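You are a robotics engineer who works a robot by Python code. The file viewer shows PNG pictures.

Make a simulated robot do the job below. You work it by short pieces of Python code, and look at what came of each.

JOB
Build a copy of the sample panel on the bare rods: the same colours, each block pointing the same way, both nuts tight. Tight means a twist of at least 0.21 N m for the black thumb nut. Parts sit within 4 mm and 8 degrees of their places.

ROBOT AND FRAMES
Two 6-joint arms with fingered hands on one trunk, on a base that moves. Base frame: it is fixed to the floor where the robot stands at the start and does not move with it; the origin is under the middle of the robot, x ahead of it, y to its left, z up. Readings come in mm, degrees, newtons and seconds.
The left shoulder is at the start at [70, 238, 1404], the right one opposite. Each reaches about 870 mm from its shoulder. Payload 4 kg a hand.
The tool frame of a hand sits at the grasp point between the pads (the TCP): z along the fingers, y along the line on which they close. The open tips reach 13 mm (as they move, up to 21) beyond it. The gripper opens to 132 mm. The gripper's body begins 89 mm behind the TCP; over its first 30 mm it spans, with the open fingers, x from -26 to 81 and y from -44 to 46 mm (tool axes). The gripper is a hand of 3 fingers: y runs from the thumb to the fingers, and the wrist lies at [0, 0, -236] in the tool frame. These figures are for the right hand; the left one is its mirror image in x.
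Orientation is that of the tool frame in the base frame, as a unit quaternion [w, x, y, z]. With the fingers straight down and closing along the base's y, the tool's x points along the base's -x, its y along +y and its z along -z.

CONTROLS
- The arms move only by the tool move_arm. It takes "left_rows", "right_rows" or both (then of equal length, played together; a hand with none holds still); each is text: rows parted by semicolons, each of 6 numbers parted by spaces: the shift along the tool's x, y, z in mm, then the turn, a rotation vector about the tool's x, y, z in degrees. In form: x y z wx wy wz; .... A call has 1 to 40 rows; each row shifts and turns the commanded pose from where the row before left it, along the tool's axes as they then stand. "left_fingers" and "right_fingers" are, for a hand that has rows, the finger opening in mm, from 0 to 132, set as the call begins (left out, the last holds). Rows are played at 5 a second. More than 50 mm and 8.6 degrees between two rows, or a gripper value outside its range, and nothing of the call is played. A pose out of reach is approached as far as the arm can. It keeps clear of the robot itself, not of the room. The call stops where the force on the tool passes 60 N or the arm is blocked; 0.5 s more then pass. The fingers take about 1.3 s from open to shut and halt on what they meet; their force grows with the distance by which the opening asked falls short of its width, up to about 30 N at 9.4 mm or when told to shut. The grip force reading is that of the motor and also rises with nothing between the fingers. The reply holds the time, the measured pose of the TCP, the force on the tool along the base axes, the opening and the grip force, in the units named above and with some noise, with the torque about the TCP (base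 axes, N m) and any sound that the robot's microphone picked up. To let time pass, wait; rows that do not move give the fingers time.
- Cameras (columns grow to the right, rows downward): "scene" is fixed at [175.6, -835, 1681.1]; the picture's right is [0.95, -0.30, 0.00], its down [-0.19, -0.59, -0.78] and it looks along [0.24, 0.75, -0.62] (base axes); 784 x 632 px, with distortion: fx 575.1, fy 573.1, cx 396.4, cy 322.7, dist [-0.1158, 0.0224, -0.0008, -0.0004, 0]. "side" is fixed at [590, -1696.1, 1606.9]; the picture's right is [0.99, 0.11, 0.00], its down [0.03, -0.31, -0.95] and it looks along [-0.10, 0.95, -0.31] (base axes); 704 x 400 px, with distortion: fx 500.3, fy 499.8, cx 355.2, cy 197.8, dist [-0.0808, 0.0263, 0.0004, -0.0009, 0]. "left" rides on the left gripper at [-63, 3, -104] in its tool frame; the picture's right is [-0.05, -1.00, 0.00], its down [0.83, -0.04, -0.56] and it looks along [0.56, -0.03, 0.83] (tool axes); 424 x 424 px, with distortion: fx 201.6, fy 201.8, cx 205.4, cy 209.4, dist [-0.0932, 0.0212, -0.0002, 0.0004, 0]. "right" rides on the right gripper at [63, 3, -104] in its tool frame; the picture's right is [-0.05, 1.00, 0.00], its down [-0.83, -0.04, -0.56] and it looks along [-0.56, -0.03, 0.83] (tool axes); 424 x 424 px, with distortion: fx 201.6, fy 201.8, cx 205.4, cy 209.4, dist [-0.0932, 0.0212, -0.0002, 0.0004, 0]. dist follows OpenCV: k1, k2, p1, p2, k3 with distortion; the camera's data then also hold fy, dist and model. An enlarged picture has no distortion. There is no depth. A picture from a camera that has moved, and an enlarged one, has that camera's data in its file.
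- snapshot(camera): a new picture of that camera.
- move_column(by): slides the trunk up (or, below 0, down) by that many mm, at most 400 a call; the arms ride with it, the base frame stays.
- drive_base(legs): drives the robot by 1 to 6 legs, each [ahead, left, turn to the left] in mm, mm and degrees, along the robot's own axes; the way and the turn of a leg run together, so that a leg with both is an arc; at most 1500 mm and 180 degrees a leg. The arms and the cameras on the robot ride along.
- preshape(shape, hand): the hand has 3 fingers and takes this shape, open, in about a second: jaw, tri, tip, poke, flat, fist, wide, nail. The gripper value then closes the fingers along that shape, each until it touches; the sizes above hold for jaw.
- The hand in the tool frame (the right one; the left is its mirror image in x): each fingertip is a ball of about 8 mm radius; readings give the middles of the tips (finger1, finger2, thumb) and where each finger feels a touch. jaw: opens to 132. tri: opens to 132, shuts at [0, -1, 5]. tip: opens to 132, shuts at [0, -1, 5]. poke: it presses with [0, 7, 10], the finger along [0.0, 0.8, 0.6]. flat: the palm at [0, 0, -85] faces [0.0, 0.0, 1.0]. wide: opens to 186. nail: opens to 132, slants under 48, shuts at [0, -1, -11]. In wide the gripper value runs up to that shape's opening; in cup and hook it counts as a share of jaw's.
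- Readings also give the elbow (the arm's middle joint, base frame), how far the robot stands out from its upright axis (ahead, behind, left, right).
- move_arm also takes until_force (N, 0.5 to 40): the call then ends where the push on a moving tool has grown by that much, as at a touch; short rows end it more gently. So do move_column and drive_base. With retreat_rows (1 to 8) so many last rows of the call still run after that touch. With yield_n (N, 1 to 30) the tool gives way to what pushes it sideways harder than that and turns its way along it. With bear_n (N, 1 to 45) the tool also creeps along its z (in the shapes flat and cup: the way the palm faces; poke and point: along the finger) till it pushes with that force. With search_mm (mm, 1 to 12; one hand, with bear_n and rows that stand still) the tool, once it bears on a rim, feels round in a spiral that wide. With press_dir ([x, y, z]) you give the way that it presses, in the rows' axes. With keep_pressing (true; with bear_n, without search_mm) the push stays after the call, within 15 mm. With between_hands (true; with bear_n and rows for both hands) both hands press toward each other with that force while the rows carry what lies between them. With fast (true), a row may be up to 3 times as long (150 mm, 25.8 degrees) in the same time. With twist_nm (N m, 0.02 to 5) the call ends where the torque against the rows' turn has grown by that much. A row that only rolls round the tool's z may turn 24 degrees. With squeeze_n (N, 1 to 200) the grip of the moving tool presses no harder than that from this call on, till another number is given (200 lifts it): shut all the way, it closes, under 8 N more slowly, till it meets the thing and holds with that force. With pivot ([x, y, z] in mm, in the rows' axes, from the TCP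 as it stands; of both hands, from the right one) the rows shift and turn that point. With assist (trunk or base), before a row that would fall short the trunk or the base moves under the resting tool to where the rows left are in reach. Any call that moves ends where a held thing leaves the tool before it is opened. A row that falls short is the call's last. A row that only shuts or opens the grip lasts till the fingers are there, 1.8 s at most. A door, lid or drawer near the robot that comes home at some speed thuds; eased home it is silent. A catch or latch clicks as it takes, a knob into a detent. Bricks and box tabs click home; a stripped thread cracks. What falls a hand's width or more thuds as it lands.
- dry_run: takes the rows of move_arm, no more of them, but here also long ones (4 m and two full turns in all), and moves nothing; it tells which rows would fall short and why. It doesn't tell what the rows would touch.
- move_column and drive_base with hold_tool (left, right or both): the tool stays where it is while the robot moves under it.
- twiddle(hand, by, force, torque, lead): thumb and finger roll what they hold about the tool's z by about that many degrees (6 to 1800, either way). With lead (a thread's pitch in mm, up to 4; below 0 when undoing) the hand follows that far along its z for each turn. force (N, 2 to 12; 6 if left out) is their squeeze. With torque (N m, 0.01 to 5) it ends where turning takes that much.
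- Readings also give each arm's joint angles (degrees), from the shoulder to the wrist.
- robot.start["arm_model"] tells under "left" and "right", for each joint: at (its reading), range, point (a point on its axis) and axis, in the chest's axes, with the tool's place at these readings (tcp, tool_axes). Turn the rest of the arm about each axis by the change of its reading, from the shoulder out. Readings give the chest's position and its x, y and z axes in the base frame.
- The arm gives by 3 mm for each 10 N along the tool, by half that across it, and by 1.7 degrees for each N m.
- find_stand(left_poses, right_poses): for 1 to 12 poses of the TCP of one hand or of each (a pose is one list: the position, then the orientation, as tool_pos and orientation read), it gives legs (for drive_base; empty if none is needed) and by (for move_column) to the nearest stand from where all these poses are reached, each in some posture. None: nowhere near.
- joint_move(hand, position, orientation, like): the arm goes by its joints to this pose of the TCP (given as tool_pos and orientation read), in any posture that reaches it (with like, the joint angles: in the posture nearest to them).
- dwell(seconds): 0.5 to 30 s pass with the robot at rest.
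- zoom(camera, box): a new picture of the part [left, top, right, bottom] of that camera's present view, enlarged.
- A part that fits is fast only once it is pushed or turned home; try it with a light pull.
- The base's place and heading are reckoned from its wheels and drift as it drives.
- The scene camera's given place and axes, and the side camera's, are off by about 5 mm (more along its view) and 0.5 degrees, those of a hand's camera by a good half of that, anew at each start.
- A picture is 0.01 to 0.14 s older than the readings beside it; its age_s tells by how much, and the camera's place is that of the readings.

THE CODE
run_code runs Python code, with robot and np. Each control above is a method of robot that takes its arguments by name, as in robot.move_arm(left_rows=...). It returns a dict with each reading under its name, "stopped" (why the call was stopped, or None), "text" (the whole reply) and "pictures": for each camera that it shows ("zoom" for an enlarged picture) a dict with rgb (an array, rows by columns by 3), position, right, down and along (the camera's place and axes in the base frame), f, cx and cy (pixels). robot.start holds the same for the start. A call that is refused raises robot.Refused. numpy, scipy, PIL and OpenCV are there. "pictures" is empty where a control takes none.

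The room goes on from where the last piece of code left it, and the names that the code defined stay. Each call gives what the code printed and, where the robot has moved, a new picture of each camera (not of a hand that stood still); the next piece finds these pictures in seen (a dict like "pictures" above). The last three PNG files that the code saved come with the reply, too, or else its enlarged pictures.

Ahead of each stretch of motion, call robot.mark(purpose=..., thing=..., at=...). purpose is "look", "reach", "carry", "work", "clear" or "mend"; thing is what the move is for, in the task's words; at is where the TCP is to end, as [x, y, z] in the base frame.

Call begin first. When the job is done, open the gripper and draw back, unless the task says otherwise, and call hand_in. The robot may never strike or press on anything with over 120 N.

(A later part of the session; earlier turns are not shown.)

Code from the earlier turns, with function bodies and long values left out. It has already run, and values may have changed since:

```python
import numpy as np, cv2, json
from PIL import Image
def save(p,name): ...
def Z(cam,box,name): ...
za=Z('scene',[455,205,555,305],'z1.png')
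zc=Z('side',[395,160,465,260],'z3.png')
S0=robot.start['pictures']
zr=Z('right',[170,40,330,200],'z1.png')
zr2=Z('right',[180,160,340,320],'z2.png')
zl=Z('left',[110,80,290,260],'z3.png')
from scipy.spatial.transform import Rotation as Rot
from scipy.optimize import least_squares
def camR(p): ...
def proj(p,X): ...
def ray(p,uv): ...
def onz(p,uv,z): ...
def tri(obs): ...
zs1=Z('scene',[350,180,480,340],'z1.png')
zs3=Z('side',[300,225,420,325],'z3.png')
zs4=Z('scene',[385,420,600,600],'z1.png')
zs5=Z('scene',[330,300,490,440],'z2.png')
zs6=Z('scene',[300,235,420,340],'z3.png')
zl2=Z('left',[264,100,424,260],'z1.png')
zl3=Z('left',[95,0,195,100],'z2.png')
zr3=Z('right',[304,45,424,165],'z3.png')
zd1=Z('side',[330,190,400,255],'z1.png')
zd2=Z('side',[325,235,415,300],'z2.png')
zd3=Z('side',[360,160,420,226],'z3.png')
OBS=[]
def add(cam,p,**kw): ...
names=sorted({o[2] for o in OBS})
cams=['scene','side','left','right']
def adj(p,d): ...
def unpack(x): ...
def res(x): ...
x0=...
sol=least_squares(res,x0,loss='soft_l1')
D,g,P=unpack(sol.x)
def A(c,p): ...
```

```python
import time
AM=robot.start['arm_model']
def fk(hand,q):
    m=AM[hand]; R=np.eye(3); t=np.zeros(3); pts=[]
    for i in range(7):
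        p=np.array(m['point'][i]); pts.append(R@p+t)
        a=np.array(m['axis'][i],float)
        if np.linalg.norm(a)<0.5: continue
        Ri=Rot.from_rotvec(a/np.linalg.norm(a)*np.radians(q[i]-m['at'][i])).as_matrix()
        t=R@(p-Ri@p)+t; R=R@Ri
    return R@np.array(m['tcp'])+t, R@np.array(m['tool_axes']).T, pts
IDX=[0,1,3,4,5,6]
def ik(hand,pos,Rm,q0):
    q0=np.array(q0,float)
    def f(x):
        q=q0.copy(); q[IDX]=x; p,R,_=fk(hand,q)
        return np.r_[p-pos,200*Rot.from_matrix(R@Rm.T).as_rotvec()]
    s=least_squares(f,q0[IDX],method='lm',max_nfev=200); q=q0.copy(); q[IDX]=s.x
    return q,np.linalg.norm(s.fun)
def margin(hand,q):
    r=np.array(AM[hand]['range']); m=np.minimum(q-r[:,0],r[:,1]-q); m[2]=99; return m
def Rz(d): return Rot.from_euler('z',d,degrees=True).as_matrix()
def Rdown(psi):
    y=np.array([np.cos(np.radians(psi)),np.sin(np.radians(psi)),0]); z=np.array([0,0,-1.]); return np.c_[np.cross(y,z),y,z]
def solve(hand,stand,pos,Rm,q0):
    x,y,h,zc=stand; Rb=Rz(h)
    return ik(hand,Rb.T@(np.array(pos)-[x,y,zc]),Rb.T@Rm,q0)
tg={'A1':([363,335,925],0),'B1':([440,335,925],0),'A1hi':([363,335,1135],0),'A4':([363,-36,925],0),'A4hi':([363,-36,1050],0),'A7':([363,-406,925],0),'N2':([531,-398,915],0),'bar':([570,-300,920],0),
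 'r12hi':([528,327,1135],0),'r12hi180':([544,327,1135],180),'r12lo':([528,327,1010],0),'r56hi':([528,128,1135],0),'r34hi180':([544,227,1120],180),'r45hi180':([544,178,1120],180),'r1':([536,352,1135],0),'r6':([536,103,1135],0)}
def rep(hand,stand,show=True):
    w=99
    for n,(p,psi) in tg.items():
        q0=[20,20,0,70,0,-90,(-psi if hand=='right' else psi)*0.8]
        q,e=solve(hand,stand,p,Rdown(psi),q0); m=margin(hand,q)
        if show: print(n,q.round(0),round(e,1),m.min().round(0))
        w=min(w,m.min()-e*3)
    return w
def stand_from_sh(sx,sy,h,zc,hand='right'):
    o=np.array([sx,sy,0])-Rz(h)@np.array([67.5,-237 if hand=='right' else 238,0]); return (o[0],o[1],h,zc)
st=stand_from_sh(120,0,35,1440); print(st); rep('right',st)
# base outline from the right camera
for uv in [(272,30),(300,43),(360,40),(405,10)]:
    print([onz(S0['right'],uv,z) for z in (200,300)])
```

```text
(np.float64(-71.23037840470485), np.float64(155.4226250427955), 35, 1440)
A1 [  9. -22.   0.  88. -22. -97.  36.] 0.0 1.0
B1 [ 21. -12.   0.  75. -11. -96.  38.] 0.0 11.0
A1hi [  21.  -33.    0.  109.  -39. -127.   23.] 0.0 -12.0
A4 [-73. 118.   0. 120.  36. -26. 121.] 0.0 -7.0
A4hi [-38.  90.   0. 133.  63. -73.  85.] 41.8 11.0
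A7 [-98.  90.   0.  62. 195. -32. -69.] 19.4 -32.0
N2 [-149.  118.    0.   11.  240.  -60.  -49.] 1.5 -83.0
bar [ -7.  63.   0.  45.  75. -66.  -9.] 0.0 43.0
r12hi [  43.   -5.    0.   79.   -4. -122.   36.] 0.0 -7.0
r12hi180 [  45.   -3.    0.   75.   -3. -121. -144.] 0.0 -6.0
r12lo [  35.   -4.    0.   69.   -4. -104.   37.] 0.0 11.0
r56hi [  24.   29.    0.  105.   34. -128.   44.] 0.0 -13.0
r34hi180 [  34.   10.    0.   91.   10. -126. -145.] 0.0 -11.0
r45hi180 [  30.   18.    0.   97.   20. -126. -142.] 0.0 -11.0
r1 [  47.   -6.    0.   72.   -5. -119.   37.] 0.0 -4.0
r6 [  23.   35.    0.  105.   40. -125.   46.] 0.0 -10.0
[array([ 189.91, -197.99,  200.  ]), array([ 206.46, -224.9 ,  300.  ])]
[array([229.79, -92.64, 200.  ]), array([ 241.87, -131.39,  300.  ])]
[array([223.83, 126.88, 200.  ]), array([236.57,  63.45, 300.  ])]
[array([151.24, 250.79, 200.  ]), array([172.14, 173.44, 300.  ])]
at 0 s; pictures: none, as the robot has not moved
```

```python
def wrist_ik(hand,pos,Rm,prev=None):
    # returns the best in-range solution
    r=np.array(AM[hand]['range']); best=None
    starts=[prev] if prev is not None else []
    for a in ([25,15,0,70,15,-100],[0,60,0,70,60,-80]):
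        q=np.array(a+[0.]); _,R,_=fk(hand,q)
        ang=np.degrees(np.arctan2(Rm[1,1],Rm[0,1])-np.arctan2(R[1,1],R[0,1])); ang=(ang+180)%360-180
        q[6]=-ang if hand=='right' else ang
        starts.append(q)
    for q0 in starts:
        q,e=ik(hand,pos,Rm,q0)
        if prev is None: q[6]=(q[6]+180)%360-180
        sc=margin(hand,q).min()-3*e
        if best is None or sc>best[0]+1e-3: best=(sc,q,e)
        if sc>3: break
    return best
def sol2(hand,stand,pos,Rm,prev=None):
    x,y,h,zc=stand; Rb=Rz(h)
    return wrist_ik(hand,Rb.T@(np.array(pos,float)-[x,y,zc]),Rb.T@Rm,prev)
def rep(hand,stand,show=True):
    out={}
    for n,(p,psi) in tg.items():
        sc,q,e=sol2(hand,stand,p,Rdown(psi)); out[n]=sc
        if show: print(n,q.round(0),round(e,1),round(sc))
    return out
tg['A1hi']=([363,335,1000],0); tg['A4hi']=([363,-36,1000],0); tg['A7hi']=([363,-406,1000],0)
t=time.time()
for sx,sy,h in [(60,0,35),(60,-40,45),(90,-30,45),(30,0,35),(60,0,45),(60,40,30)]:
    st=stand_from_sh(sx,sy,h,1494); o=rep('right',st,False); print((sx,sy,h),{k:round(v) for k,v in o.items()})
print(time.time()-t)
```

```text
(60, 0, 35) {'A1': 11, 'B1': 17, 'A1hi': 8, 'A4': 41, 'A4hi': 31, 'A7': 22, 'N2': -135, 'bar': -83, 'r12hi': 8, 'r12hi180': 10, 'r12lo': 23, 'r56hi': -1, 'r34hi180': 4, 'r45hi180': 2, 'r1': 12, 'r6': 0, 'A7hi': -72}
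(60, -40, 45) {'A1': 17, 'B1': 23, 'A1hi': 16, 'A4': 39, 'A4hi': 27, 'A7': -1, 'N2': -88, 'bar': -47, 'r12hi': 13, 'r12hi180': 17, 'r12lo': -3, 'r56hi': 2, 'r34hi180': 7, 'r45hi180': 5, 'r1': 21, 'r6': 4, 'A7hi': -130}
(90, -30, 45) {'A1': 15, 'B1': 22, 'A1hi': 14, 'A4': 32, 'A4hi': 8, 'A7': -8, 'N2': -56, 'bar': -7, 'r12hi': 7, 'r12hi180': 9, 'r12lo': 28, 'r56hi': 1, 'r34hi180': 3, 'r45hi180': 2, 'r1': 11, 'r6': 4, 'A7hi': -149}
(30, 0, 35) {'A1': 13, 'B1': 19, 'A1hi': 12, 'A4': 40, 'A4hi': 36, 'A7': 35, 'N2': -180, 'bar': -132, 'r12hi': 13, 'r12hi180': 18, 'r12lo': -5, 'r56hi': 2, 'r34hi180': 9, 'r45hi180': 6, 'r1': 21, 'r6': 3, 'A7hi': -36}
(60, 0, 45) {'A1': 20, 'B1': 26, 'A1hi': 14, 'A4': 31, 'A4hi': -24, 'A7': 8, 'N2': -135, 'bar': -83, 'r12hi': 8, 'r12hi180': 11, 'r12lo': 30, 'r56hi': 5, 'r34hi180': 6, 'r45hi180': 5, 'r1': 13, 'r6': 7, 'A7hi': -85}
(60, 40, 30) {'A1': 9, 'B1': 16, 'A1hi': 6, 'A4': 40, 'A4hi': 30, 'A7': 23, 'N2': -187, 'bar': -123, 'r12hi': 4, 'r12hi180': 6, 'r12lo': 21, 'r56hi': -2, 'r34hi180': 2, 'r45hi180': 1, 'r1': 7, 'r6': 0, 'A7hi': -10}
2.029099702835083
at 0 s; pictures: none, as the robot has not moved
```

```python
main={'A1':([363,335,928],0),'A1hi':([363,335,975],0),'B1':([440,335,928],0),'S3':([543,-129,928],0),'B6':([468,-287,928],0),'A6':([363,-290,928],0),'A6hi':([363,-290,975],0),
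 'r12hi':([528,327,1128],0),'r12lo':([528,327,1015],0),'r12lo180':([544,327,1015],180),'r56hi':([528,128,1128],0),'r45hi180':([544,178,1112],180),'r1hi':([536,352,1128],0),'r1lo':([536,352,1015],0),'r6hi':([536,103,1128],0)}
far={'A7':([363,-406,928],0),'A7hi':([363,-406,975],0),'S4':([440,-397,928],0),'N2':([531,-398,918],0),'N2hi':([531,-398,960],0),'N1':([531,-341,918],0),'bar':([555,-250,915],0)}
for sx,sy,h in [(60,10,35),(60,10,42),(40,30,35),(70,-10,40),(80,0,45),(50,0,30),(20,60,25),(20,60,32)]:
    o={n:round(sol2('right',stand_from_sh(sx,sy,h,1494),p,Rdown(psi))[0]) for n,(p,psi) in main.items()}
    o2={n:[round(sol2('right',stand_from_sh(sx,sy,h,zc),p,Rdown(psi))[0]) for zc in (1494,1400,1300)] for n,(p,psi) in far.items()}
    print((sx,sy,h),o,'\n     ',o2)
```

```text
(60, 10, 35) {'A1': 11, 'A1hi': 10, 'B1': 18, 'S3': 43, 'B6': 47, 'A6': 4, 'A6hi': -99, 'r12hi': 8, 'r12lo': 24, 'r12lo180': 25, 'r56hi': 0, 'r45hi180': 3, 'r1hi': 12, 'r1lo': 22, 'r6hi': 2} 
      {'A7': [24, -97, -211], 'A7hi': [-11, -160, -240], 'S4': [-9, 4, -100], 'N2': [-144, -55, 6], 'N2hi': [-100, -25, 26], 'N1': [-77, 18, 21], 'bar': [-28, 41, 45]}
(60, 10, 42) {'A1': 18, 'A1hi': 18, 'B1': 24, 'S3': 47, 'B6': 37, 'A6': -12, 'A6hi': -127, 'r12hi': 8, 'r12lo': 27, 'r12lo180': 27, 'r56hi': 4, 'r45hi180': 5, 'r1hi': 12, 'r1lo': 22, 'r6hi': 7} 
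      {'A7': [14, -108, -235], 'A7hi': [-19, -176, -276], 'S4': [-9, -28, -135], 'N2': [-144, -55, 6], 'N2hi': [-100, -25, 7], 'N1': [-77, 18, -20], 'bar': [-28, 42, -13]}
(40, 30, 35) {'A1': 15, 'A1hi': 14, 'B1': 21, 'S3': 35, 'B6': 31, 'A6': 14, 'A6hi': -66, 'r12hi': 9, 'r12lo': 27, 'r12lo180': 23, 'r56hi': 2, 'r45hi180': 5, 'r1hi': 13, 'r1lo': 7, 'r6hi': 4} 
      {'A7': [21, -51, -159], 'A7hi': [16, -111, -184], 'S4': [-61, 27, -47], 'N2': [-199, -109, -48], 'N2hi': [-155, -79, -32], 'N1': [-130, -40, 25], 'bar': [-78, 17, 33]}
(70, -10, 40) {'A1': 14, 'A1hi': 13, 'B1': 20, 'S3': 45, 'B6': 35, 'A6': -23, 'A6hi': -139, 'r12hi': 8, 'r12lo': 27, 'r12lo180': 27, 'r56hi': 1, 'r45hi180': 4, 'r1hi': 13, 'r1lo': 13, 'r6hi': 3} 
      {'A7': [7, -141, -268], 'A7hi': [-54, -209, -307], 'S4': [29, -56, -161], 'N2': [-105, -16, 0], 'N2hi': [-154, 19, -18], 'N1': [-40, 38, -39], 'bar': [4, 48, -18]}
(80, 0, 45) {'A1': 18, 'A1hi': 17, 'B1': 25, 'S3': 50, 'B6': 21, 'A6': -38, 'A6hi': -160, 'r12hi': 6, 'r12lo': 25, 'r12lo180': 28, 'r56hi': 5, 'r45hi180': 5, 'r1hi': 10, 'r1lo': 30, 'r6hi': 8} 
      {'A7': [0, -141, -272], 'A7hi': [-57, -210, -318], 'S4': [28, -71, -189], 'N2': [-103, -14, -34], 'N2hi': [-59, 21, -54], 'N1': [-36, 27, -79], 'bar': [17, -15, -73]}
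(50, 0, 30) {'A1': 7, 'A1hi': 5, 'B1': 13, 'S3': 40, 'B6': 46, 'A6': 19, 'A6hi': -58, 'r12hi': 10, 'r12lo': 19, 'r12lo180': 5, 'r56hi': -1, 'r45hi180': 4, 'r1hi': 16, 'r1lo': -9, 'r6hi': 0} 
      {'A7': [34, -77, -181], 'A7hi': [5, -136, -203], 'S4': [-9, 33, -64], 'N2': [-147, -57, 4], 'N2hi': [-103, -27, 24], 'N1': [-81, 8, 34], 'bar': [-36, 37, 6]}
(20, 60, 25) {'A1': 9, 'A1hi': 8, 'B1': 15, 'S3': -8, 'B6': -27, 'A6': 44, 'A6hi': 26, 'r12hi': 9, 'r12lo': 20, 'r12lo180': 19, 'r56hi': 1, 'r45hi180': 6, 'r1hi': 14, 'r1lo': 5, 'r6hi': 3} 
      {'A7': [-49, 33, -42], 'A7hi': [-92, -3, -60], 'S4': [-129, -43, 21], 'N2': [-269, -178, -116], 'N2hi': [-224, -148, -100], 'N1': [-196, -106, -45], 'bar': [-139, -48, 19]}
(20, 60, 32) {'A1': 16, 'A1hi': 16, 'B1': 22, 'S3': -8, 'B6': -27, 'A6': 32, 'A6hi': -8, 'r12hi': 9, 'r12lo': 27, 'r12lo180': 19, 'r56hi': 4, 'r45hi180': 7, 'r1hi': 14, 'r1lo': 5, 'r6hi': 5} 
      {'A7': [-49, 26, -79], 'A7hi': [-2, -37, -97], 'S4': [-129, -43, -30], 'N2': [-269, -178, -116], 'N2hi': [-224, -148, -100], 'N1': [-196, -106, -45], 'bar': [-139, -48, 19]}
at 0 s; pictures: none, as the robot has not moved
```

```python
sc=A('scene',S0['scene']); sd=A('side',S0['side'])
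print('other table leg foot',onz(sc,(220,298),0), 'front corner',tri([(sc,(318,140)),(sd,(408,170))]))
print('counter foot',onz(sd,(10,395),0),onz(sd,(185,250),0))
print('counter top edge',onz(sd,(0,248),900),onz(sd,(188,150),900))
print('table leg', onz(sc,(342,455),0))
def quat(Rm):
    x,y,z,w=Rot.from_matrix(Rm).as_quat(); return [w,x,y,z]
def rotm(q): return Rot.from_quat([q[1],q[2],q[3],q[0]]).as_matrix()
def as_now(stand,p,Rm,now=(2,2.3,0.3,1404)):
    Rr=Rz(now[2])@Rz(stand[2]).T
    return list(Rr@(np.array(p,float)-[stand[0],stand[1],stand[3]])+[now[0],now[1],now[3]])+quat(Rr@Rm)
main2={k:v for k,v in main.items() if k not in('B6','A6','A6hi')}
main2['A5']=([363,-159,928],0); main2['A5hi']=([363,-159,990],0); main2['B5']=([441,-159,928],0)
for sx,sy,h in [(40,50,32),(45,45,36),(30,60,34),(35,50,40)]:
    st=stand_from_sh(sx,sy,h,1494)
    o={n:round(sol2('right',st,p,Rdown(psi))[0]) for n,(p,psi) in main2.items()}
    print(np.array(st),o)
st=stand_from_sh(40,50,35,1494)
for n,(p,psi) in main2.items():
    r=robot.find_stand(right_poses=[[float(v) for v in as_now(st,p,Rdown(psi))]])
    print(n,r['text'][:200] if r else r)
```

```text
other table leg foot [  41.92 1635.46    0.  ] front corner (array([ 614.77, 1702.38,  713.11]), [4.9, 4.9])
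counter foot [-1240.96    10.08     0.  ] [-1112.31  1738.88     0.  ]
counter top edge [-836.33 -248.17  900.  ] [-817.99 1345.23  900.  ]
table leg [393.47 495.99   0.  ]
[-142.83  215.22   32.   1494.  ] {'A1': 14, 'A1hi': 13, 'B1': 20, 'S3': 30, 'r12hi': 7, 'r12lo': 25, 'r12lo180': 21, 'r56hi': 2, 'r45hi180': 5, 'r1hi': 11, 'r1lo': 24, 'r6hi': 4, 'A5': 24, 'A5hi': -68, 'B5': 50}
[-148.91  197.06   36.   1494.  ] {'A1': 17, 'A1hi': 16, 'B1': 23, 'S3': 35, 'r12hi': 7, 'r12lo': 26, 'r12lo180': 23, 'r56hi': 3, 'r45hi180': 5, 'r1hi': 10, 'r1lo': 27, 'r6hi': 5, 'A5': -18, 'A5hi': -103, 'B5': 42}
[-158.49  218.74   34.   1494.  ] {'A1': 17, 'A1hi': 17, 'B1': 23, 'S3': 11, 'r12hi': 8, 'r12lo': 27, 'r12lo180': 21, 'r56hi': 4, 'r45hi180': 6, 'r1hi': 12, 'r1lo': 24, 'r6hi': 6, 'A5': 22, 'A5hi': -75, 'B5': 50}
[-169.05  188.16   40.   1494.  ] {'A1': 22, 'A1hi': 17, 'B1': 27, 'S3': 26, 'r12hi': 8, 'r12lo': 27, 'r12lo180': 23, 'r56hi': 7, 'r45hi180': 7, 'r1hi': 12, 'r1lo': 23, 'r6hi': 9, 'A5': 9, 'A5hi': -122, 'B5': 39}
A1 legs: []
by: -100.0
A1hi legs: []
by: -100.0
B1 legs: [[75.0, 0.0, 0.0]]
by: -100.0
S3 legs: [[75.0, -150.0, 0.0]]
by: 0.0
r12hi legs: [[75.0, 0.0, 0.0], [0.0, 0.0, 15.0]]
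by: 0.0
r12lo legs: [[150.0, 0.0, 0.0]]
by: 0.0
r12lo180 legs: [[150.0, 0.0, 0.0]]
by: 0.0
r56hi legs: []
by: 0.0
r45hi180 legs: [[75.0, 0.0, 0.0]]
by: 0.0
r1hi legs: [[75.0, 0.0, 0.0], [0.0, 0.0, 15.0]]
by: 0.0
r1lo legs: [[150.0, 0.0, 0.0]]
by: 0.0
r6hi legs: []
by: 0.0
A5 legs: []
by: 0.0
A5hi legs: [[-75.0, 0.0, 0.0]]
by: 0.0
B5 legs: [[0.0, -75.0, 0.0]]
by: 0.0
at 0 s; pictures: scene, side
```

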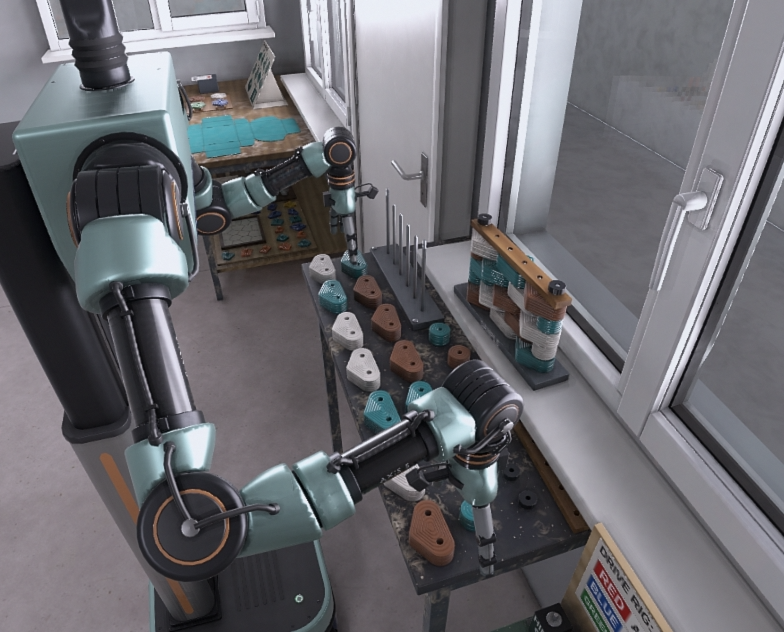

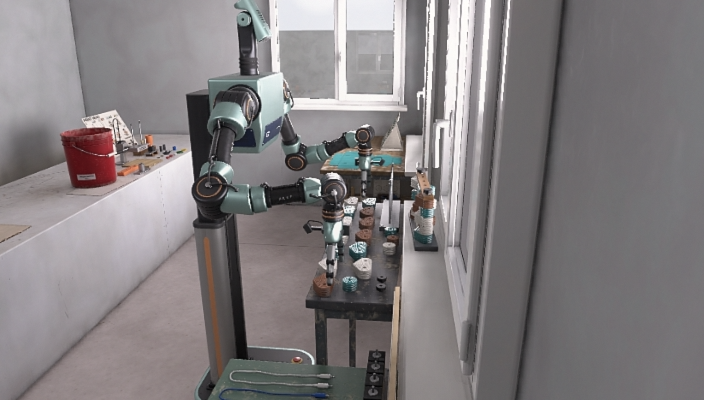

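```python
last=robot.start
def pose(r=None,hand='right'):
    r=r or last; return np.array(r[hand+'_tool_pos'],float), rotm(r[hand+'_orientation'])
def rows_from(p0,R0,poses):
    out=[]
    for p,R in poses:
        d=R0.T@(np.array(p)-p0); w=np.degrees(Rot.from_matrix(R0.T@R).as_rotvec())
        out.append(' '.join('%.3f'%v for v in np.r_[d,w])); p0,R0=np.array(p,float),R
    return '; '.join(out)
def dry(stand,seq):
    p0,R0=pose(); ps=[]
    for p,Rm in seq:
        a=as_now(stand,p,Rm); ps.append((np.array(a[:3]),rotm(a[3:])))
    return robot.dry_run(right_rows=rows_from(p0,R0,ps))
for n,(p,psi) in main2.items():
    seq=[([450,100,1000],Rdown(90)),(p,Rdown(psi))]
    r=dry(st,seq); print(n,r['text'][:400].replace('\n',' | '))
```

```text
A1 every row is in reach | right fingertips at the last pose, as now bent (base frame): [[567.0, -217.0, 834.0], [553.0, -237.0, 834.0], [437.0, -142.0, 835.0]]
A1hi every row is in reach | right fingertips at the last pose, as now bent (base frame): [[567.0, -217.0, 881.0], [553.0, -237.0, 881.0], [437.0, -142.0, 882.0]]
B1 every row is in reach | right fingertips at the last pose, as now bent (base frame): [[630.0, -261.0, 834.0], [616.0, -281.0, 834.0], [501.0, -186.0, 835.0]]
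S3 every row is in reach | right fingertips at the last pose, as now bent (base frame): [[450.0, -701.0, 834.0], [436.0, -720.0, 834.0], [320.0, -626.0, 835.0]]
r12hi every row is in reach | right fingertips at the last pose, as now bent (base frame): [[698.0, -318.0, 1034.0], [684.0, -337.0, 1034.0], [568.0, -243.0, 1035.0]]
r12lo every row is in reach | right fingertips at the last pose, as now bent (base frame): [[698.0, -318.0, 921.0], [684.0, -337.0, 921.0], [568.0, -243.0, 922.0]]
r12lo180 every row is in reach | right fingertips at the last pose, as now bent (base frame): [[575.0, -262.0, 921.0], [589.0, -242.0, 921.0], [705.0, -337.0, 922.0]]
r56hi every row is in reach | right fingertips at the last pose, as now bent (base frame): [[584.0, -481.0, 1034.0], [570.0, -501.0, 1034.0], [455.0, -406.0, 1035.0]]
r45hi180 every row is in reach | right fingertips at the last pose, as now bent (base frame): [[490.0, -384.0, 1018.0], [504.0, -365.0, 1018.0], [620.0, -460.0, 1019.0]]
r1hi every row is in reach | right fingertips at the last pose, as now bent (base frame): [[718.0, -302.0, 1034.0], [705.0, -321.0, 1034.0], [589.0, -227.0, 1035.0]]
r1lo every row is in reach | right fingertips at the last pose, as now bent (base frame): [[718.0, -302.0, 921.0], [705.0, -321.0, 921.0], [589.0, -227.0, 922.0]]
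r6hi every row is in reach | right fingertips at the last pose, as now bent (base frame): [[576.0, -506.0, 1034.0], [563.0, -526.0, 1034.0], [447.0, -431.0, 1035.0]]
A5 every row is in reach | right fingertips at the last pose, as now bent (base frame): [[285.0, -623.0, 834.0], [271.0, -642.0, 834.0], [155.0, -547.0, 835.0]]
A5hi right hand would fall short: row 2 (row 2: the arm can't take that pose from this posture; short by 95.0 mm and 31.0 degrees; the last pose is in reach with the trunk moved by 50.0 mm; with assist the robot looks for a place from which the rows are in reach) | right fingertips at the last pose, as now bent (base frame): [[285.0, -623.0, 896.0], [271.0, -642.0, 896.0], [155.0, -547.0, 897.0]]
B5 every row is in reach | right fingertips at the last pose, as now bent (base frame): [[349.0, -667.0, 834.0], [335.0, -687.0, 834.0], [219.0, -592.0, 835.0]]
at 0 s; pictures: scene, side
```

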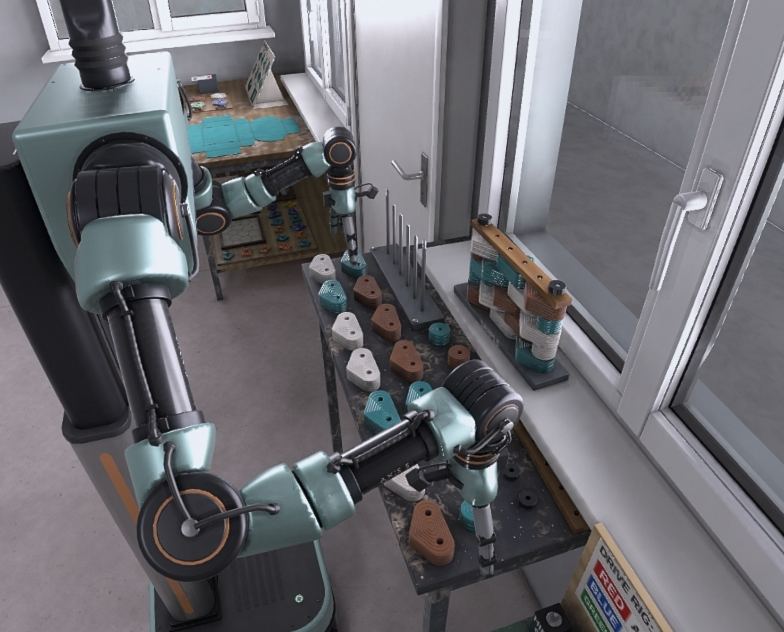

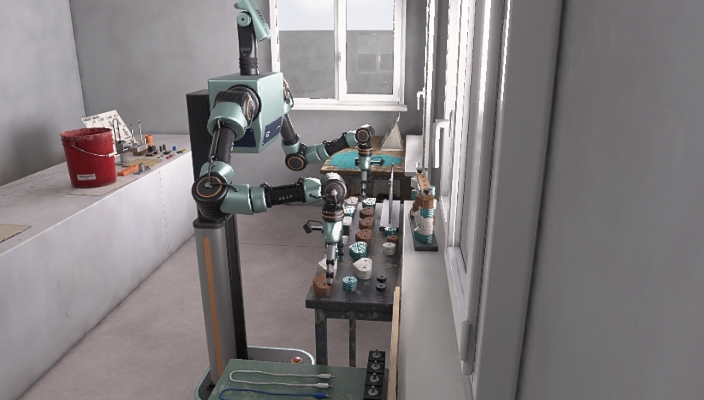

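```python
n1,e1=tri([(A('scene',za),(264,79)),(A('side',zd3),(539,55))]); n6,e6=tri([(A('scene',za),(721,509)),(A('side',zd3),(579,174))])
print(n1,e1,n6,e6,np.linalg.norm(n1-n6))
def outline(n=10):
    pts=[]
    for a in np.linspace(0,152,n): pts.append((22*np.cos(np.radians(a)),25+22*np.sin(np.radians(a))))
    pts.append((-38,0))
    for a in np.linspace(-152,0,n): pts.append((22*np.cos(np.radians(a)),-25+22*np.sin(np.radians(a))))
    return np.array(pts)
OL=outline()
# (course, first rod, colour, direction: -1 points at the robot, +1 points at the window, 0 round spacer)
SAMPLE=[(1,1,'b',-1),(1,3,'w',1),(1,5,'t',-1),(2,1,'t',0),(2,2,'w',-1),(2,4,'b',1),(2,6,'w',0),(3,1,'t',1),(3,3,'b',-1),(3,5,'w',-1),(4,1,'b',0),(4,2,'t',-1),(4,4,'w',1),(4,6,'t',0),(5,1,'w',-1),(5,3,'t',1),(5,5,'b',-1)]
def render(p,r1,r6,z0,items):
    u=(r6-r1)[:2]; u/=np.linalg.norm(u); ex=np.array([-u[1],u[0]])
    H,W=p['rgb'].shape[:2]; img=np.full((H,W,3),90,np.uint8); faces=[]
    col={'b':(150,90,65),'w':(225,222,220),'t':(50,140,150)}
    for L,r,c,d in items:
        cen=r1[:2]+u*50*(r-1+(0.5 if d else 0))
        o=OL*[-d,1] if d else 22*np.c_[np.cos(np.linspace(0,6.28,24)),np.sin(np.linspace(0,6.28,24))]
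        xy=cen+o[:,:1]*ex-o[:,1:]*u; zb=z0+30*(L-1)
        dist=np.linalg.norm(np.r_[cen,zb]-p['position'])
        lo=proj(p,np.c_[xy,np.full(len(xy),zb)]); hi=proj(p,np.c_[xy,np.full(len(xy),zb+30)])
        faces.append((L,-dist,lo,hi,col[c]))
    for L,_,lo,hi,c in sorted(faces,key=lambda f:f[:2]):
        hull=cv2.convexHull(np.r_[lo,hi].astype(np.int32)); cv2.fillPoly(img,[hull],tuple(int(v*.75) for v in c)); cv2.polylines(img,[hull],True,(0,0,0))
        cv2.fillPoly(img,[hi.astype(np.int32)],c)
    return img
ztop=(n1[2]+n6[2])/2
z1s=robot.zoom(camera='scene',box=[440,200,600,400])['pictures']['zoom']
im=render(A('scene',z1s),n1,n6,ztop-178,SAMPLE); Image.fromarray(np.hstack([z1s['rgb'][:,150:600],im[:,150:600]])).save('c1.png')
im=render(A('side',zc),n1,n6,ztop-178,SAMPLE); Image.fromarray(np.hstack([zc['rgb'][:,230:430],im[:,230:430]])).resize((800,794)).save('c2.png')
```

```text
[ 648.2    69.15 1145.68] [0.4, 0.4] [ 662.74 -180.   1146.58] [0.4, 0.4] 249.5714631588837
at 0 s; pictures: c1.png, c2.png
```

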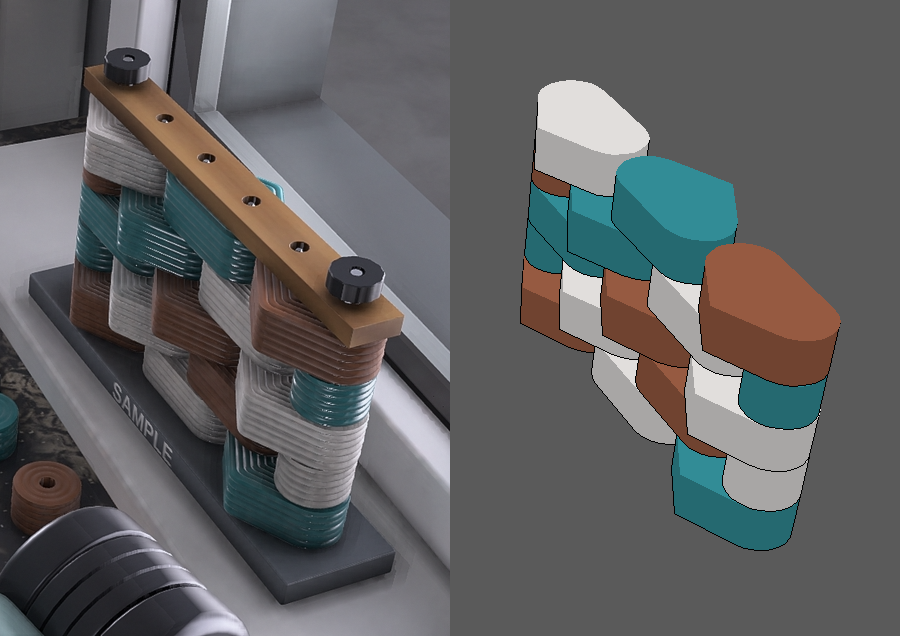

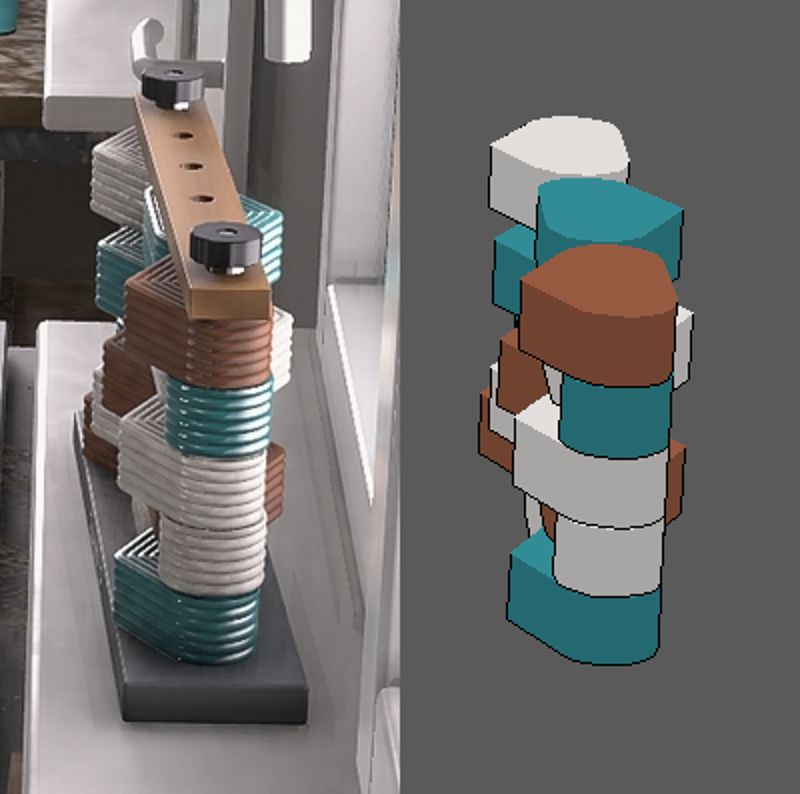

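```python
def leg_to(now,goal):
    th=np.radians(goal[2]-now[2]); d=Rz(now[2])[:2,:2].T@(np.array(goal[:2])-np.array(now[:2]))
    if abs(th)<1e-4: v=d
    else: v=np.linalg.solve(np.array([[np.sin(th),-(1-np.cos(th))],[1-np.cos(th),np.sin(th)]])/th,d)
    return [float(v[0]),float(v[1]),float(np.degrees(th))]
def show(r):
    global last
    last=r
    print('t',r['time'],'stop',r['stopped'],'| pos',r['right_tool_pos'],'F',r['right_ft_force'],'T',r['right_torque'],'gap',r['right_finger_gap'],'grip',r['right_grip_force'],'q',r['right_joint angles'],'chest',r['chest position'][2])
    for k in r:
        if 'sound' in k or 'touch' in k or 'heard' in k: print('   ',k,r[k])
    return r
st1=stand_from_sh(40,50,35,1494)
lg=leg_to([2,2.3,0.3],st1); print(st1,lg)
robot.mark(purpose='reach',thing='first white block',at=[363,335,928])
show(robot.move_column(by=88))
r=show(robot.drive_base(legs=[lg])); print(r['text'])
```

```text
(np.float64(-151.23037840470485), np.float64(205.4226250427955), 35, 1494) [-85.73444208286426, 243.7284219731394, 34.7]
t 1.6 stop None | pos [402.0, -439.6, 1071.6] F [0.3, 0.5, 0.2] T [0.0, -0.04, 0.01] gap 132.0 grip 0.0 q [-3.9, 51.6, 0.0, 106.7, 52.0, -96.6, -76.8] chest 1493.0
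t 4.2 stop None | pos [431.3, 52.9, 1073.2] F [-0.3, -0.5, 0.5] T [0.0, -0.06, 0.01] gap 132.0 grip 0.0 q [-3.8, 51.8, 0.0, 106.8, 52.1, -96.6, -76.8] chest 1492.5
time: 4.2
left_tool_pos: [24.0, 704.1, 1074.8]
left_orientation: [0.0, -0.29, 0.957, 0.0]
left_ft_force: [0.0, 0.2, -0.2]
left_torque: [0.01, -0.02, 0.01]
left_finger_gap: 131.9
left_grip_force: 0.0
left_shape: jaw
left_fingertips: [[-11.3, 73.3, 5.5], [12.3, 74.6, 4.8], [0.0, -74.3, 4.1]]
left_joint angles: [5.2, 22.8, 0.0, 111.9, 25.2, -115.1, 99.2]
left_elbow: [-239.0, 568.2, 1200.1]
right_tool_pos: [431.3, 52.9, 1073.2]
right_orientation: [0.0, -0.29, 0.957, -0.001]
right_ft_force: [-0.3, -0.5, 0.5]
right_torque: [0.0, -0.06, 0.01]
right_finger_gap: 132.0
right_grip_force: 0.0
right_shape: jaw
right_fingertips: [[10.8, 73.2, 5.3], [-12.2, 74.5, 4.9], [-0.1, -74.8, 4.6]]
right_joint angles: [-3.8, 51.8, 0.0, 106.8, 52.1, -96.6, -76.8]
right_elbow: [199.0, -165.2, 1292.9]
trunk travel left (down, up): [-938.0, 2.0]
robot x, y, heading: [-147.9, 198.8, 34.0]
stands out: [510.0, 260.0, 428.0, 563.0]
chest position: [-145.4, 198.0, 1492.5]
chest axes: [[0.8321, 0.5546, -0.0011], [-0.5546, 0.8321, -0.001], [0.0004, 0.0015, 1.0]]
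at 4 s; pictures: scene, right, left, side
```

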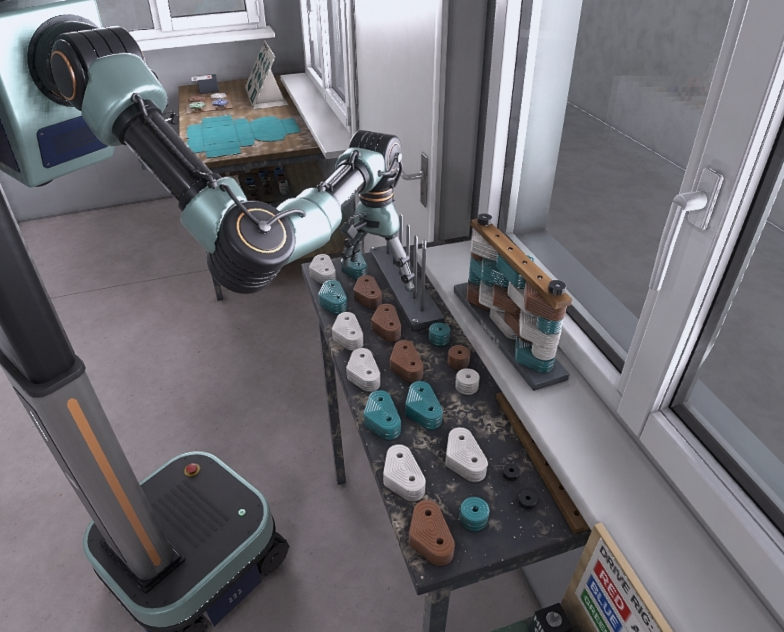

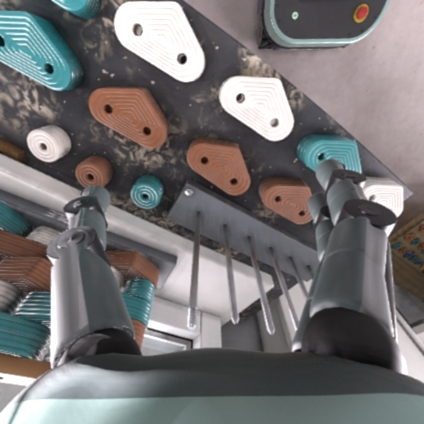

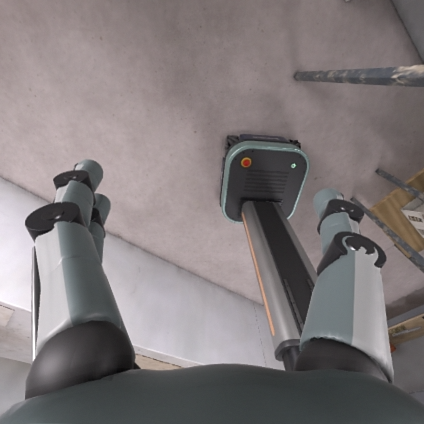

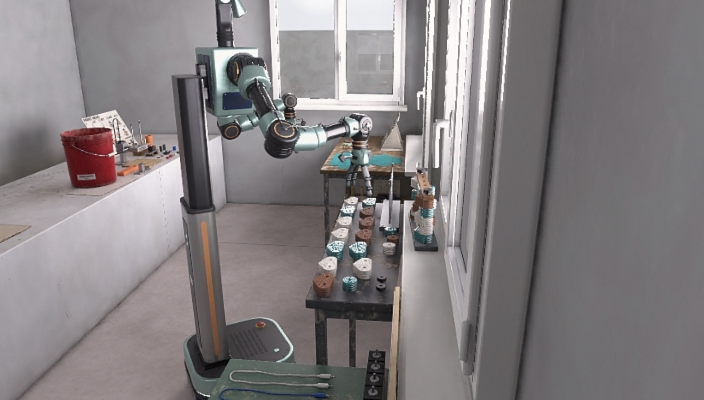

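```python
for i in range(5):
    r=robot.snapshot(camera='right'); p=r['pictures']['right']; print(r.get('right_tool_pos'),r.get('time'),p['position'],np.round(p['along'],4).tolist())
print(r.keys())
from scipy.ndimage import map_coordinates, gaussian_filter
def zoom_at(cam,base,X,half):
    u,v=proj(base,X)[0]; H,W=base['rgb'].shape[:2]
    l=int(np.clip(u-half,0,W-2*half)); t=int(np.clip(v-half,0,H-2*half))
    return robot.zoom(camera=cam,box=[l,t,l+2*half,t+2*half])['pictures']['zoom']
def rect(p,X,size=14,res=0.1):
    n=int(2*size/res)+1; a=np.linspace(-size,size,n); gx,gy=np.meshgrid(a,a)
    W=np.c_[X[0]+gx.ravel(),X[1]-gy.ravel(),np.full(n*n,X[2])]
    uv=proj(p,W).astype(np.float32)
    return cv2.remap(p['rgb'],uv[:,0].reshape(n,n),uv[:,1].reshape(n,n),cv2.INTER_LINEAR)
def find_circle(p,X,rad=(5.0,5.7),search=7,res=0.1,size=None):
    size=size or search+rad[1]+1.5
    im=rect(p,X,size,res); g=np.log(im.astype(float)+12); n=im.shape[0]; c=(n-1)/2
    g=np.dstack([gaussian_filter(g[...,k],2) for k in range(3)]).mean(2)
    gy,gx=np.gradient(g); th=np.linspace(0,2*np.pi,72,endpoint=False)
    def score(cx,cy,r):
        xs=cx[:,None]+r/res*np.cos(th); ys=cy[:,None]+r/res*np.sin(th)
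        a=map_coordinates(gx,[ys,xs],order=1)*np.cos(th)+map_coordinates(gy,[ys,xs],order=1)*np.sin(th)
        return np.sqrt(np.abs(a)).mean(1)
    best=None; s=np.arange(-search,search+.01,0.3)/res; ox,oy=[v.ravel() for v in np.meshgrid(s,s)]
    for r in np.arange(rad[0],rad[1]+.01,0.2):
        sc=score(c+ox,c+oy,r); i=sc.argmax()
        if best is None or sc[i]>best[0]: best=(sc[i],c+ox[i],c+oy[i],r)
    s=np.arange(-4,4.01,0.5); ox,oy=[v.ravel() for v in np.meshgrid(s,s)]; b0=best
    for r in np.arange(b0[3]-.2,b0[3]+.21,0.05):
        sc=score(b0[1]+ox,b0[2]+oy,r); i=sc.argmax()
        if sc[i]>best[0]: best=(sc[i],b0[1]+ox[i],b0[2]+oy[i],r)
    Y=np.array([X[0]+(best[1]-c)*res,X[1]-(best[2]-c)*res,X[2]])
    v=np.clip(im.astype(float)*(170/max(40,np.percentile(im,90))),0,255).astype(np.uint8).copy()
    for t_ in th[::3]: cv2.circle(v,(int(round(best[1]+best[3]/res*np.cos(t_))),int(round(best[2]+best[3]/res*np.sin(t_)))),1,(255,0,0),-1)
    return Y,proj(p,Y)[0],best[3],v
def montage(ims,name,cols=5,sz=200):
    ims=[(n,cv2.resize(i,(sz,sz),interpolation=cv2.INTER_AREA)) for n,i in ims]; rws=(len(ims)+cols-1)//cols
    M=np.zeros((rws*sz,min(cols,len(ims))*sz,3),np.uint8)
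    for k,(n,i) in enumerate(ims):
        i=i.copy(); cv2.putText(i,n,(3,14),cv2.FONT_HERSHEY_SIMPLEX,0.5,(255,255,0),1); M[k//cols*sz:(k//cols+1)*sz,k%cols*sz:(k%cols+1)*sz]=i
    Image.fromarray(M).save(name)
base=p; V1=[]; ims=[]
for n in ['A3a','A3b','A4a','A4b','B3a','B3b','B4a','B4b','B5a','S1','S2','S3','A2b','B2b']:
    z=zoom_at('right',base,P[n],35); Y,uv,rr,v=find_circle(z,P[n],search=9); V1.append((z,n,uv)); ims.append((n,v)); print(n,Y-P[n],round(rr,2))
montage(ims,'m.png')
zrod=Z('right',[170,180,330,340],'z1.png')
```

```text
None None [ 376.4   21.6 1179. ] [0.4778, 0.2833, -0.8315]
None None [ 376.4   21.6 1179. ] [0.4778, 0.2833, -0.8315]
None None [ 376.4   21.6 1179. ] [0.4778, 0.2833, -0.8315]
None None [ 376.4   21.6 1179. ] [0.4778, 0.2833, -0.8315]
None None [ 376.4   21.6 1179. ] [0.4778, 0.2833, -0.8315]
dict_keys(['stopped', 'text', 'taken', 'pictures'])
A3a [1.35 1.45 0.  ] 5.15
A3b [1.65 1.45 0.  ] 5.1
A4a [1.25 1.9  0.  ] 5.05
A4b [1.3 2.2 0. ] 5.05
B3a [1.3 1.2 0. ] 5.0
B3b [1.1  1.35 0.  ] 5.0
B4a [1.15 1.75 0.  ] 5.0
B4b [0.8 2.1 0. ] 5.0
B5a [0.4 2.2 0. ] 4.95
S1 [0.9 1.3 0. ] 5.05
S2 [0.35 2.4  0.  ] 5.05
S3 [0.  3.2 0. ] 5.05
A2b [1.35 2.2  0.  ] 5.15
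B2b [1.6 1.6 0. ] 4.9
at 4 s; pictures: m.png, z1.png
```

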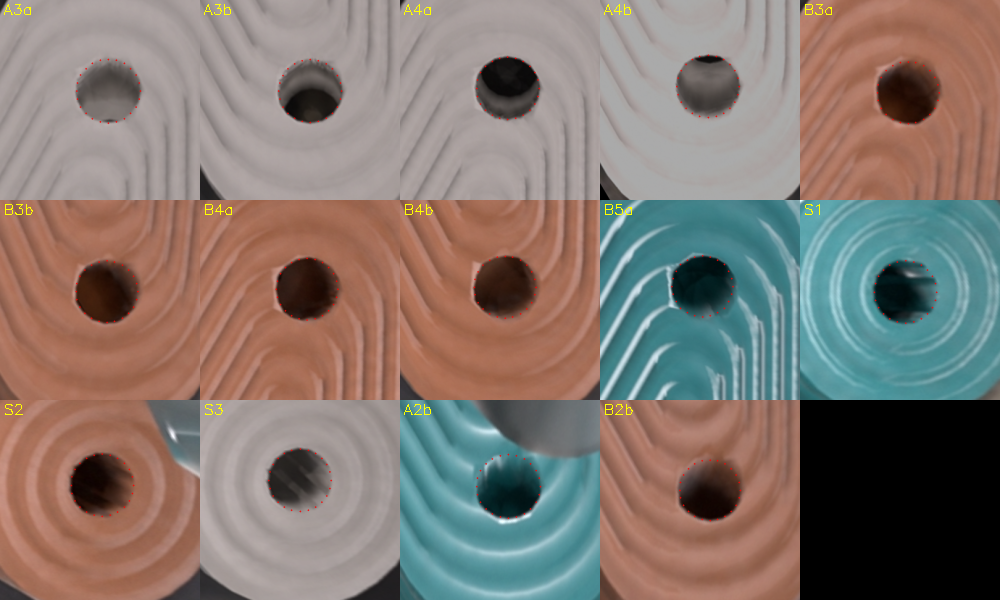

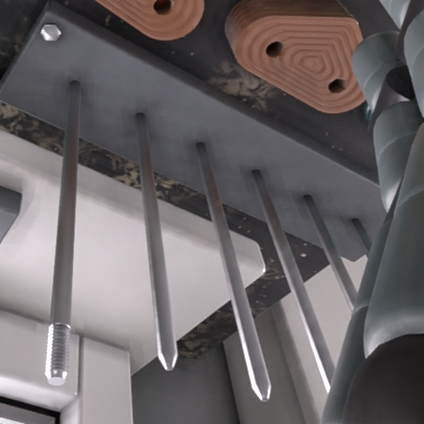

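```python
from scipy.interpolate import BSpline
def Rof(psi,tx=0,ty=0): return Rot.from_rotvec(np.radians([tx,ty,0])).as_matrix()@Rdown(psi)
def decomp(R,near=60):
    z=R[:,2]; ax=np.cross([0,0,-1.],z); s=np.linalg.norm(ax)
    w=np.degrees(ax/s*np.arcsin(min(1,s))) if s>1e-9 else np.zeros(3)
    R2=Rot.from_rotvec(np.radians(w)).as_matrix().T@R
    psi=np.degrees(np.arctan2(R2[1,1],R2[0,1])); psi=(psi-near+180)%360-180+near
    return psi,w[0],w[1]
def cur6():
    p,R=pose(); return np.r_[p,decomp(R,80)]
def W(x,y,z,psi=0,tx=0,ty=0): return np.array([x,y,z,psi,tx,ty],float)
def plan(ctrl,vmax=46,wmax=8.2,start=None,ramp=2.0):
    C=np.array([cur6() if start is None else start]+list(ctrl)); k=min(2 if len(C)<5 else 3,len(C)-1)
    if len(C)==4: k=3
    kn=np.r_[np.zeros(k),np.linspace(0,1,len(C)-k+1),np.ones(k)]
    u=np.linspace(0,1,400); Q=BSpline(kn,C,k)(u); dQ=np.diff(Q,axis=0)
    s=np.r_[0,np.cumsum(np.maximum(np.linalg.norm(dQ[:,:3],axis=1)/vmax,np.linalg.norm(dQ[:,3:],axis=1)/wmax)+1e-9)]
    N=max(1,int(np.ceil(s[-1])))
    while True:
        i=np.arange(N); v=np.minimum(1,np.minimum((i+1)/(ramp+1),(N-i)/(ramp+1)))
        if v.sum()>=s[-1] or s[-1]<0.1: break
        N+=1
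    ss=np.cumsum(v)/v.sum()*s[-1]
    return np.array([np.interp(ss,s,Q[:,j]) for j in range(6)]).T
def check(Q,hand='right'):
    c=np.array(last['chest position']); Rc=np.array(last['chest axes']).T; q=np.array(last[hand+'_joint angles'],float); out=[]
    for w in Q:
        q,e=ik(hand,Rc.T@(w[:3]-c),Rc.T@Rof(*w[3:]),q); m=margin(hand,q); out.append((round(float(m.min())),int(m.argmin())+1,round(float(e))))
    return out
def torows(Q):
    p0,R0=pose(); return rows_from(p0,R0,[(w[:3],Rof(*w[3:])) for w in Q])
def run(Q,fingers=None,**kw):
    if fingers is not None: kw['right_fingers']=fingers
    return show(robot.move_arm(right_rows=torows(Q),**kw))
r=show(robot.dwell(seconds=0.5))
Q=plan([W(400,170,1030,70),W(364,337,1010,0),W(364,337,962,0)])
print(Q,check(Q)); print(robot.dry_run(right_rows=torows(Q))['text'][:100])
r=run(Q,fingers=72); print(r['right_fingertips'])
```

```text
t 4.7 stop None | pos [432.6, 51.3, 1072.6] F [-0.3, 0.0, 0.6] T [0.03, 0.0, 0.0] gap 132.0 grip 0.0 q [-3.8, 51.8, 0.0, 106.8, 52.1, -96.6, -76.8] chest 1492.4
[[ 431.03   57.04 1070.57  121.12    0.      0.  ]
 [ 427.92   68.58 1066.66  115.93    0.      0.  ]
 [ 423.32   86.   1061.1   108.15    0.      0.  ]
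 [ 418.78  103.55 1055.85  100.37    0.      0.  ]
 [ 414.3   121.21 1050.84   92.59    0.      0.  ]
 [ 409.87  138.96 1045.98   84.8     0.      0.  ]
 [ 405.48  156.81 1041.24   77.02    0.      0.  ]
 [ 401.14  174.73 1036.55   69.24    0.      0.  ]
 [ 396.84  192.72 1031.84   61.46    0.      0.  ]
 [ 392.57  210.78 1027.05   53.68    0.      0.  ]
 [ 388.34  228.91 1022.09   45.89    0.      0.  ]
 [ 384.13  247.09 1016.85   38.11    0.      0.  ]
 [ 379.96  265.33 1011.16   30.33    0.      0.  ]
 [ 375.82  283.63 1004.74   22.55    0.      0.  ]
 [ 371.7   301.99  997.06   14.76    0.      0.  ]
 [ 367.62  320.41  986.66    6.98    0.      0.  ]
 [ 364.93  332.73  974.87    1.79    0.      0.  ]
 [ 364.    337.    962.      0.      0.      0.  ]] [(17, 6, 0), (15, 6, 0), (12, 6, 0), (10, 6, 0), (8, 6, 0), (7, 6, 0), (6, 6, 0), (5, 6, 0), (5, 6, 0), (5, 6, 0), (6, 6, 0), (7, 6, 0), (8, 6, 0), (10, 6, 0), (12, 6, 0), (14, 2, 0), (13, 2, 0), (13, 2, 0)]
right hand would fall short: row 17, 18 (row 17: the arm would meet the robot's body; short by 12.0 
t 9.3 stop None | pos [366.8, 327.3, 980.3] F [-1.3, 0.1, -0.2] T [-0.03, 0.01, 0.01] gap 71.4 grip 0.1 q [14.9, -9.6, 0.0, 84.7, -9.4, -99.5, 30.6] chest 1492.3
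[[12.4, 43.8, 4.4], [-12.7, 44.2, 5.2], [0.5, -45.6, 4.3]]
at 9 s; pictures: scene, right, side
```

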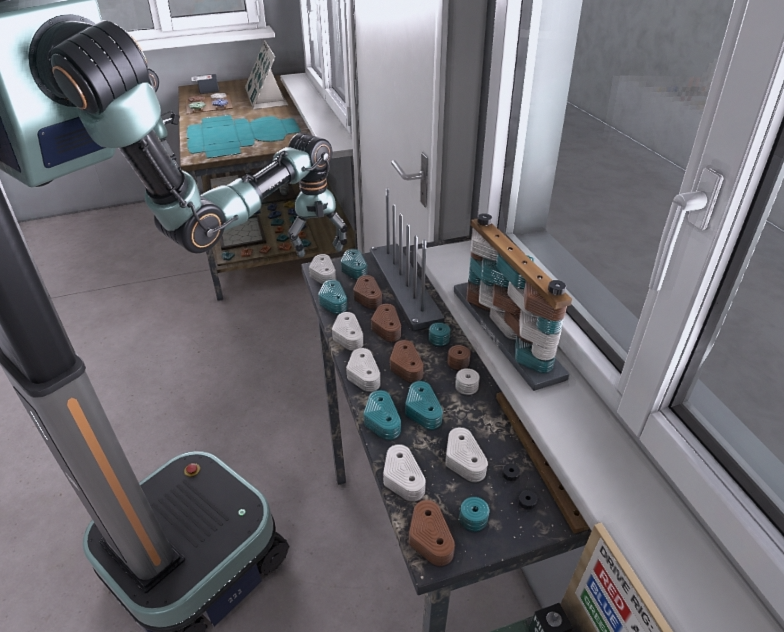

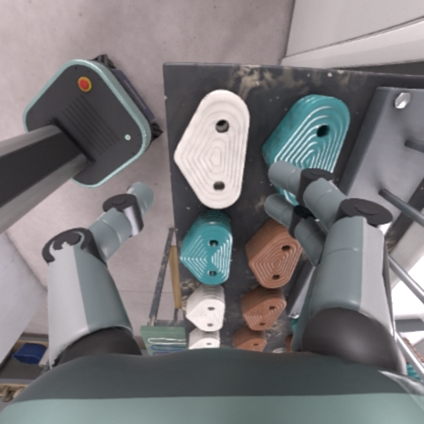

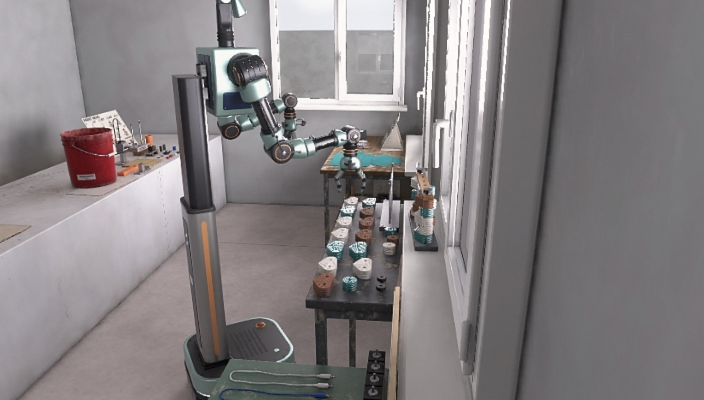

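```python
print(last['text'][:300]); print(cur6())
for w in [W(364,337,928),W(364,337,928,0,3),W(364,337,928,0,5),W(364,337,960,0,5),W(441,337,928),W(441,337,975)]:
    print(w,robot.dry_run(right_rows=torows([w]))['text'][:330])
zh=Z('scene',[280,175,360,275],'z1.png')
zh2=Z('side',[320,140,385,215],'z2.png')
zh3=Z('right',[165,80,365,280],'z3.png')
```

```text
time: 9.3
left_tool_pos: [24.8, 702.7, 1072.9]
left_orientation: [0.0, -0.29, 0.957, 0.0]
left_ft_force: [-0.5, -0.2, 1.5]
left_torque: [0.03, 0.02, 0.02]
left_finger_gap: 131.9
left_grip_force: 0.0
left_shape: jaw
left_fingertips: [[-11.3, 73.3, 5.5], [12.3, 74.6, 4.8], [0.0, -74.3, 4.1]]
left_join
[366.8  327.3  980.3    4.05  -0.16  -0.01]
[364. 337. 928.   0.   0.   0.] right hand would fall short: row 1 (row 1: the arm would meet the robot's body; short by 36.0 mm and 3.0 degrees; no clear posture reaches the last pose from here; it does with the base 71.0 mm ahead and 71.0 to the left; it does with the tool turned by [0.0, 15.0, 0.0] degrees about the base axes; with assist the robot looks fo
[364. 337. 928.   0.   3.   0.] every row is in reach
right fingertips at the last pose, as now bent (base frame): [[405.0, 349.0, 925.0], [405.0, 325.0, 924.0], [316.0, 337.0, 925.0]]
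[364. 337. 928.   0.   5.   0.] every row is in reach
right fingertips at the last pose, as now bent (base frame): [[405.0, 350.0, 925.0], [405.0, 326.0, 923.0], [316.0, 337.0, 925.0]]
[364. 337. 960.   0.   5.   0.] every row is in reach
right fingertips at the last pose, as now bent (base frame): [[405.0, 350.0, 957.0], [405.0, 326.0, 955.0], [316.0, 337.0, 957.0]]
[441. 337. 928.   0.   0.   0.] every row is in reach
right fingertips at the last pose, as now bent (base frame): [[482.0, 349.0, 924.0], [482.0, 325.0, 924.0], [393.0, 337.0, 925.0]]
[441. 337. 975.   0.   0.   0.] every row is in reach
right fingertips at the last pose, as now bent (base frame): [[482.0, 349.0, 971.0], [482.0, 325.0, 971.0], [393.0, 337.0, 972.0]]
at 9 s; pictures: scene, side, z1.png, z2.png, z3.png
```

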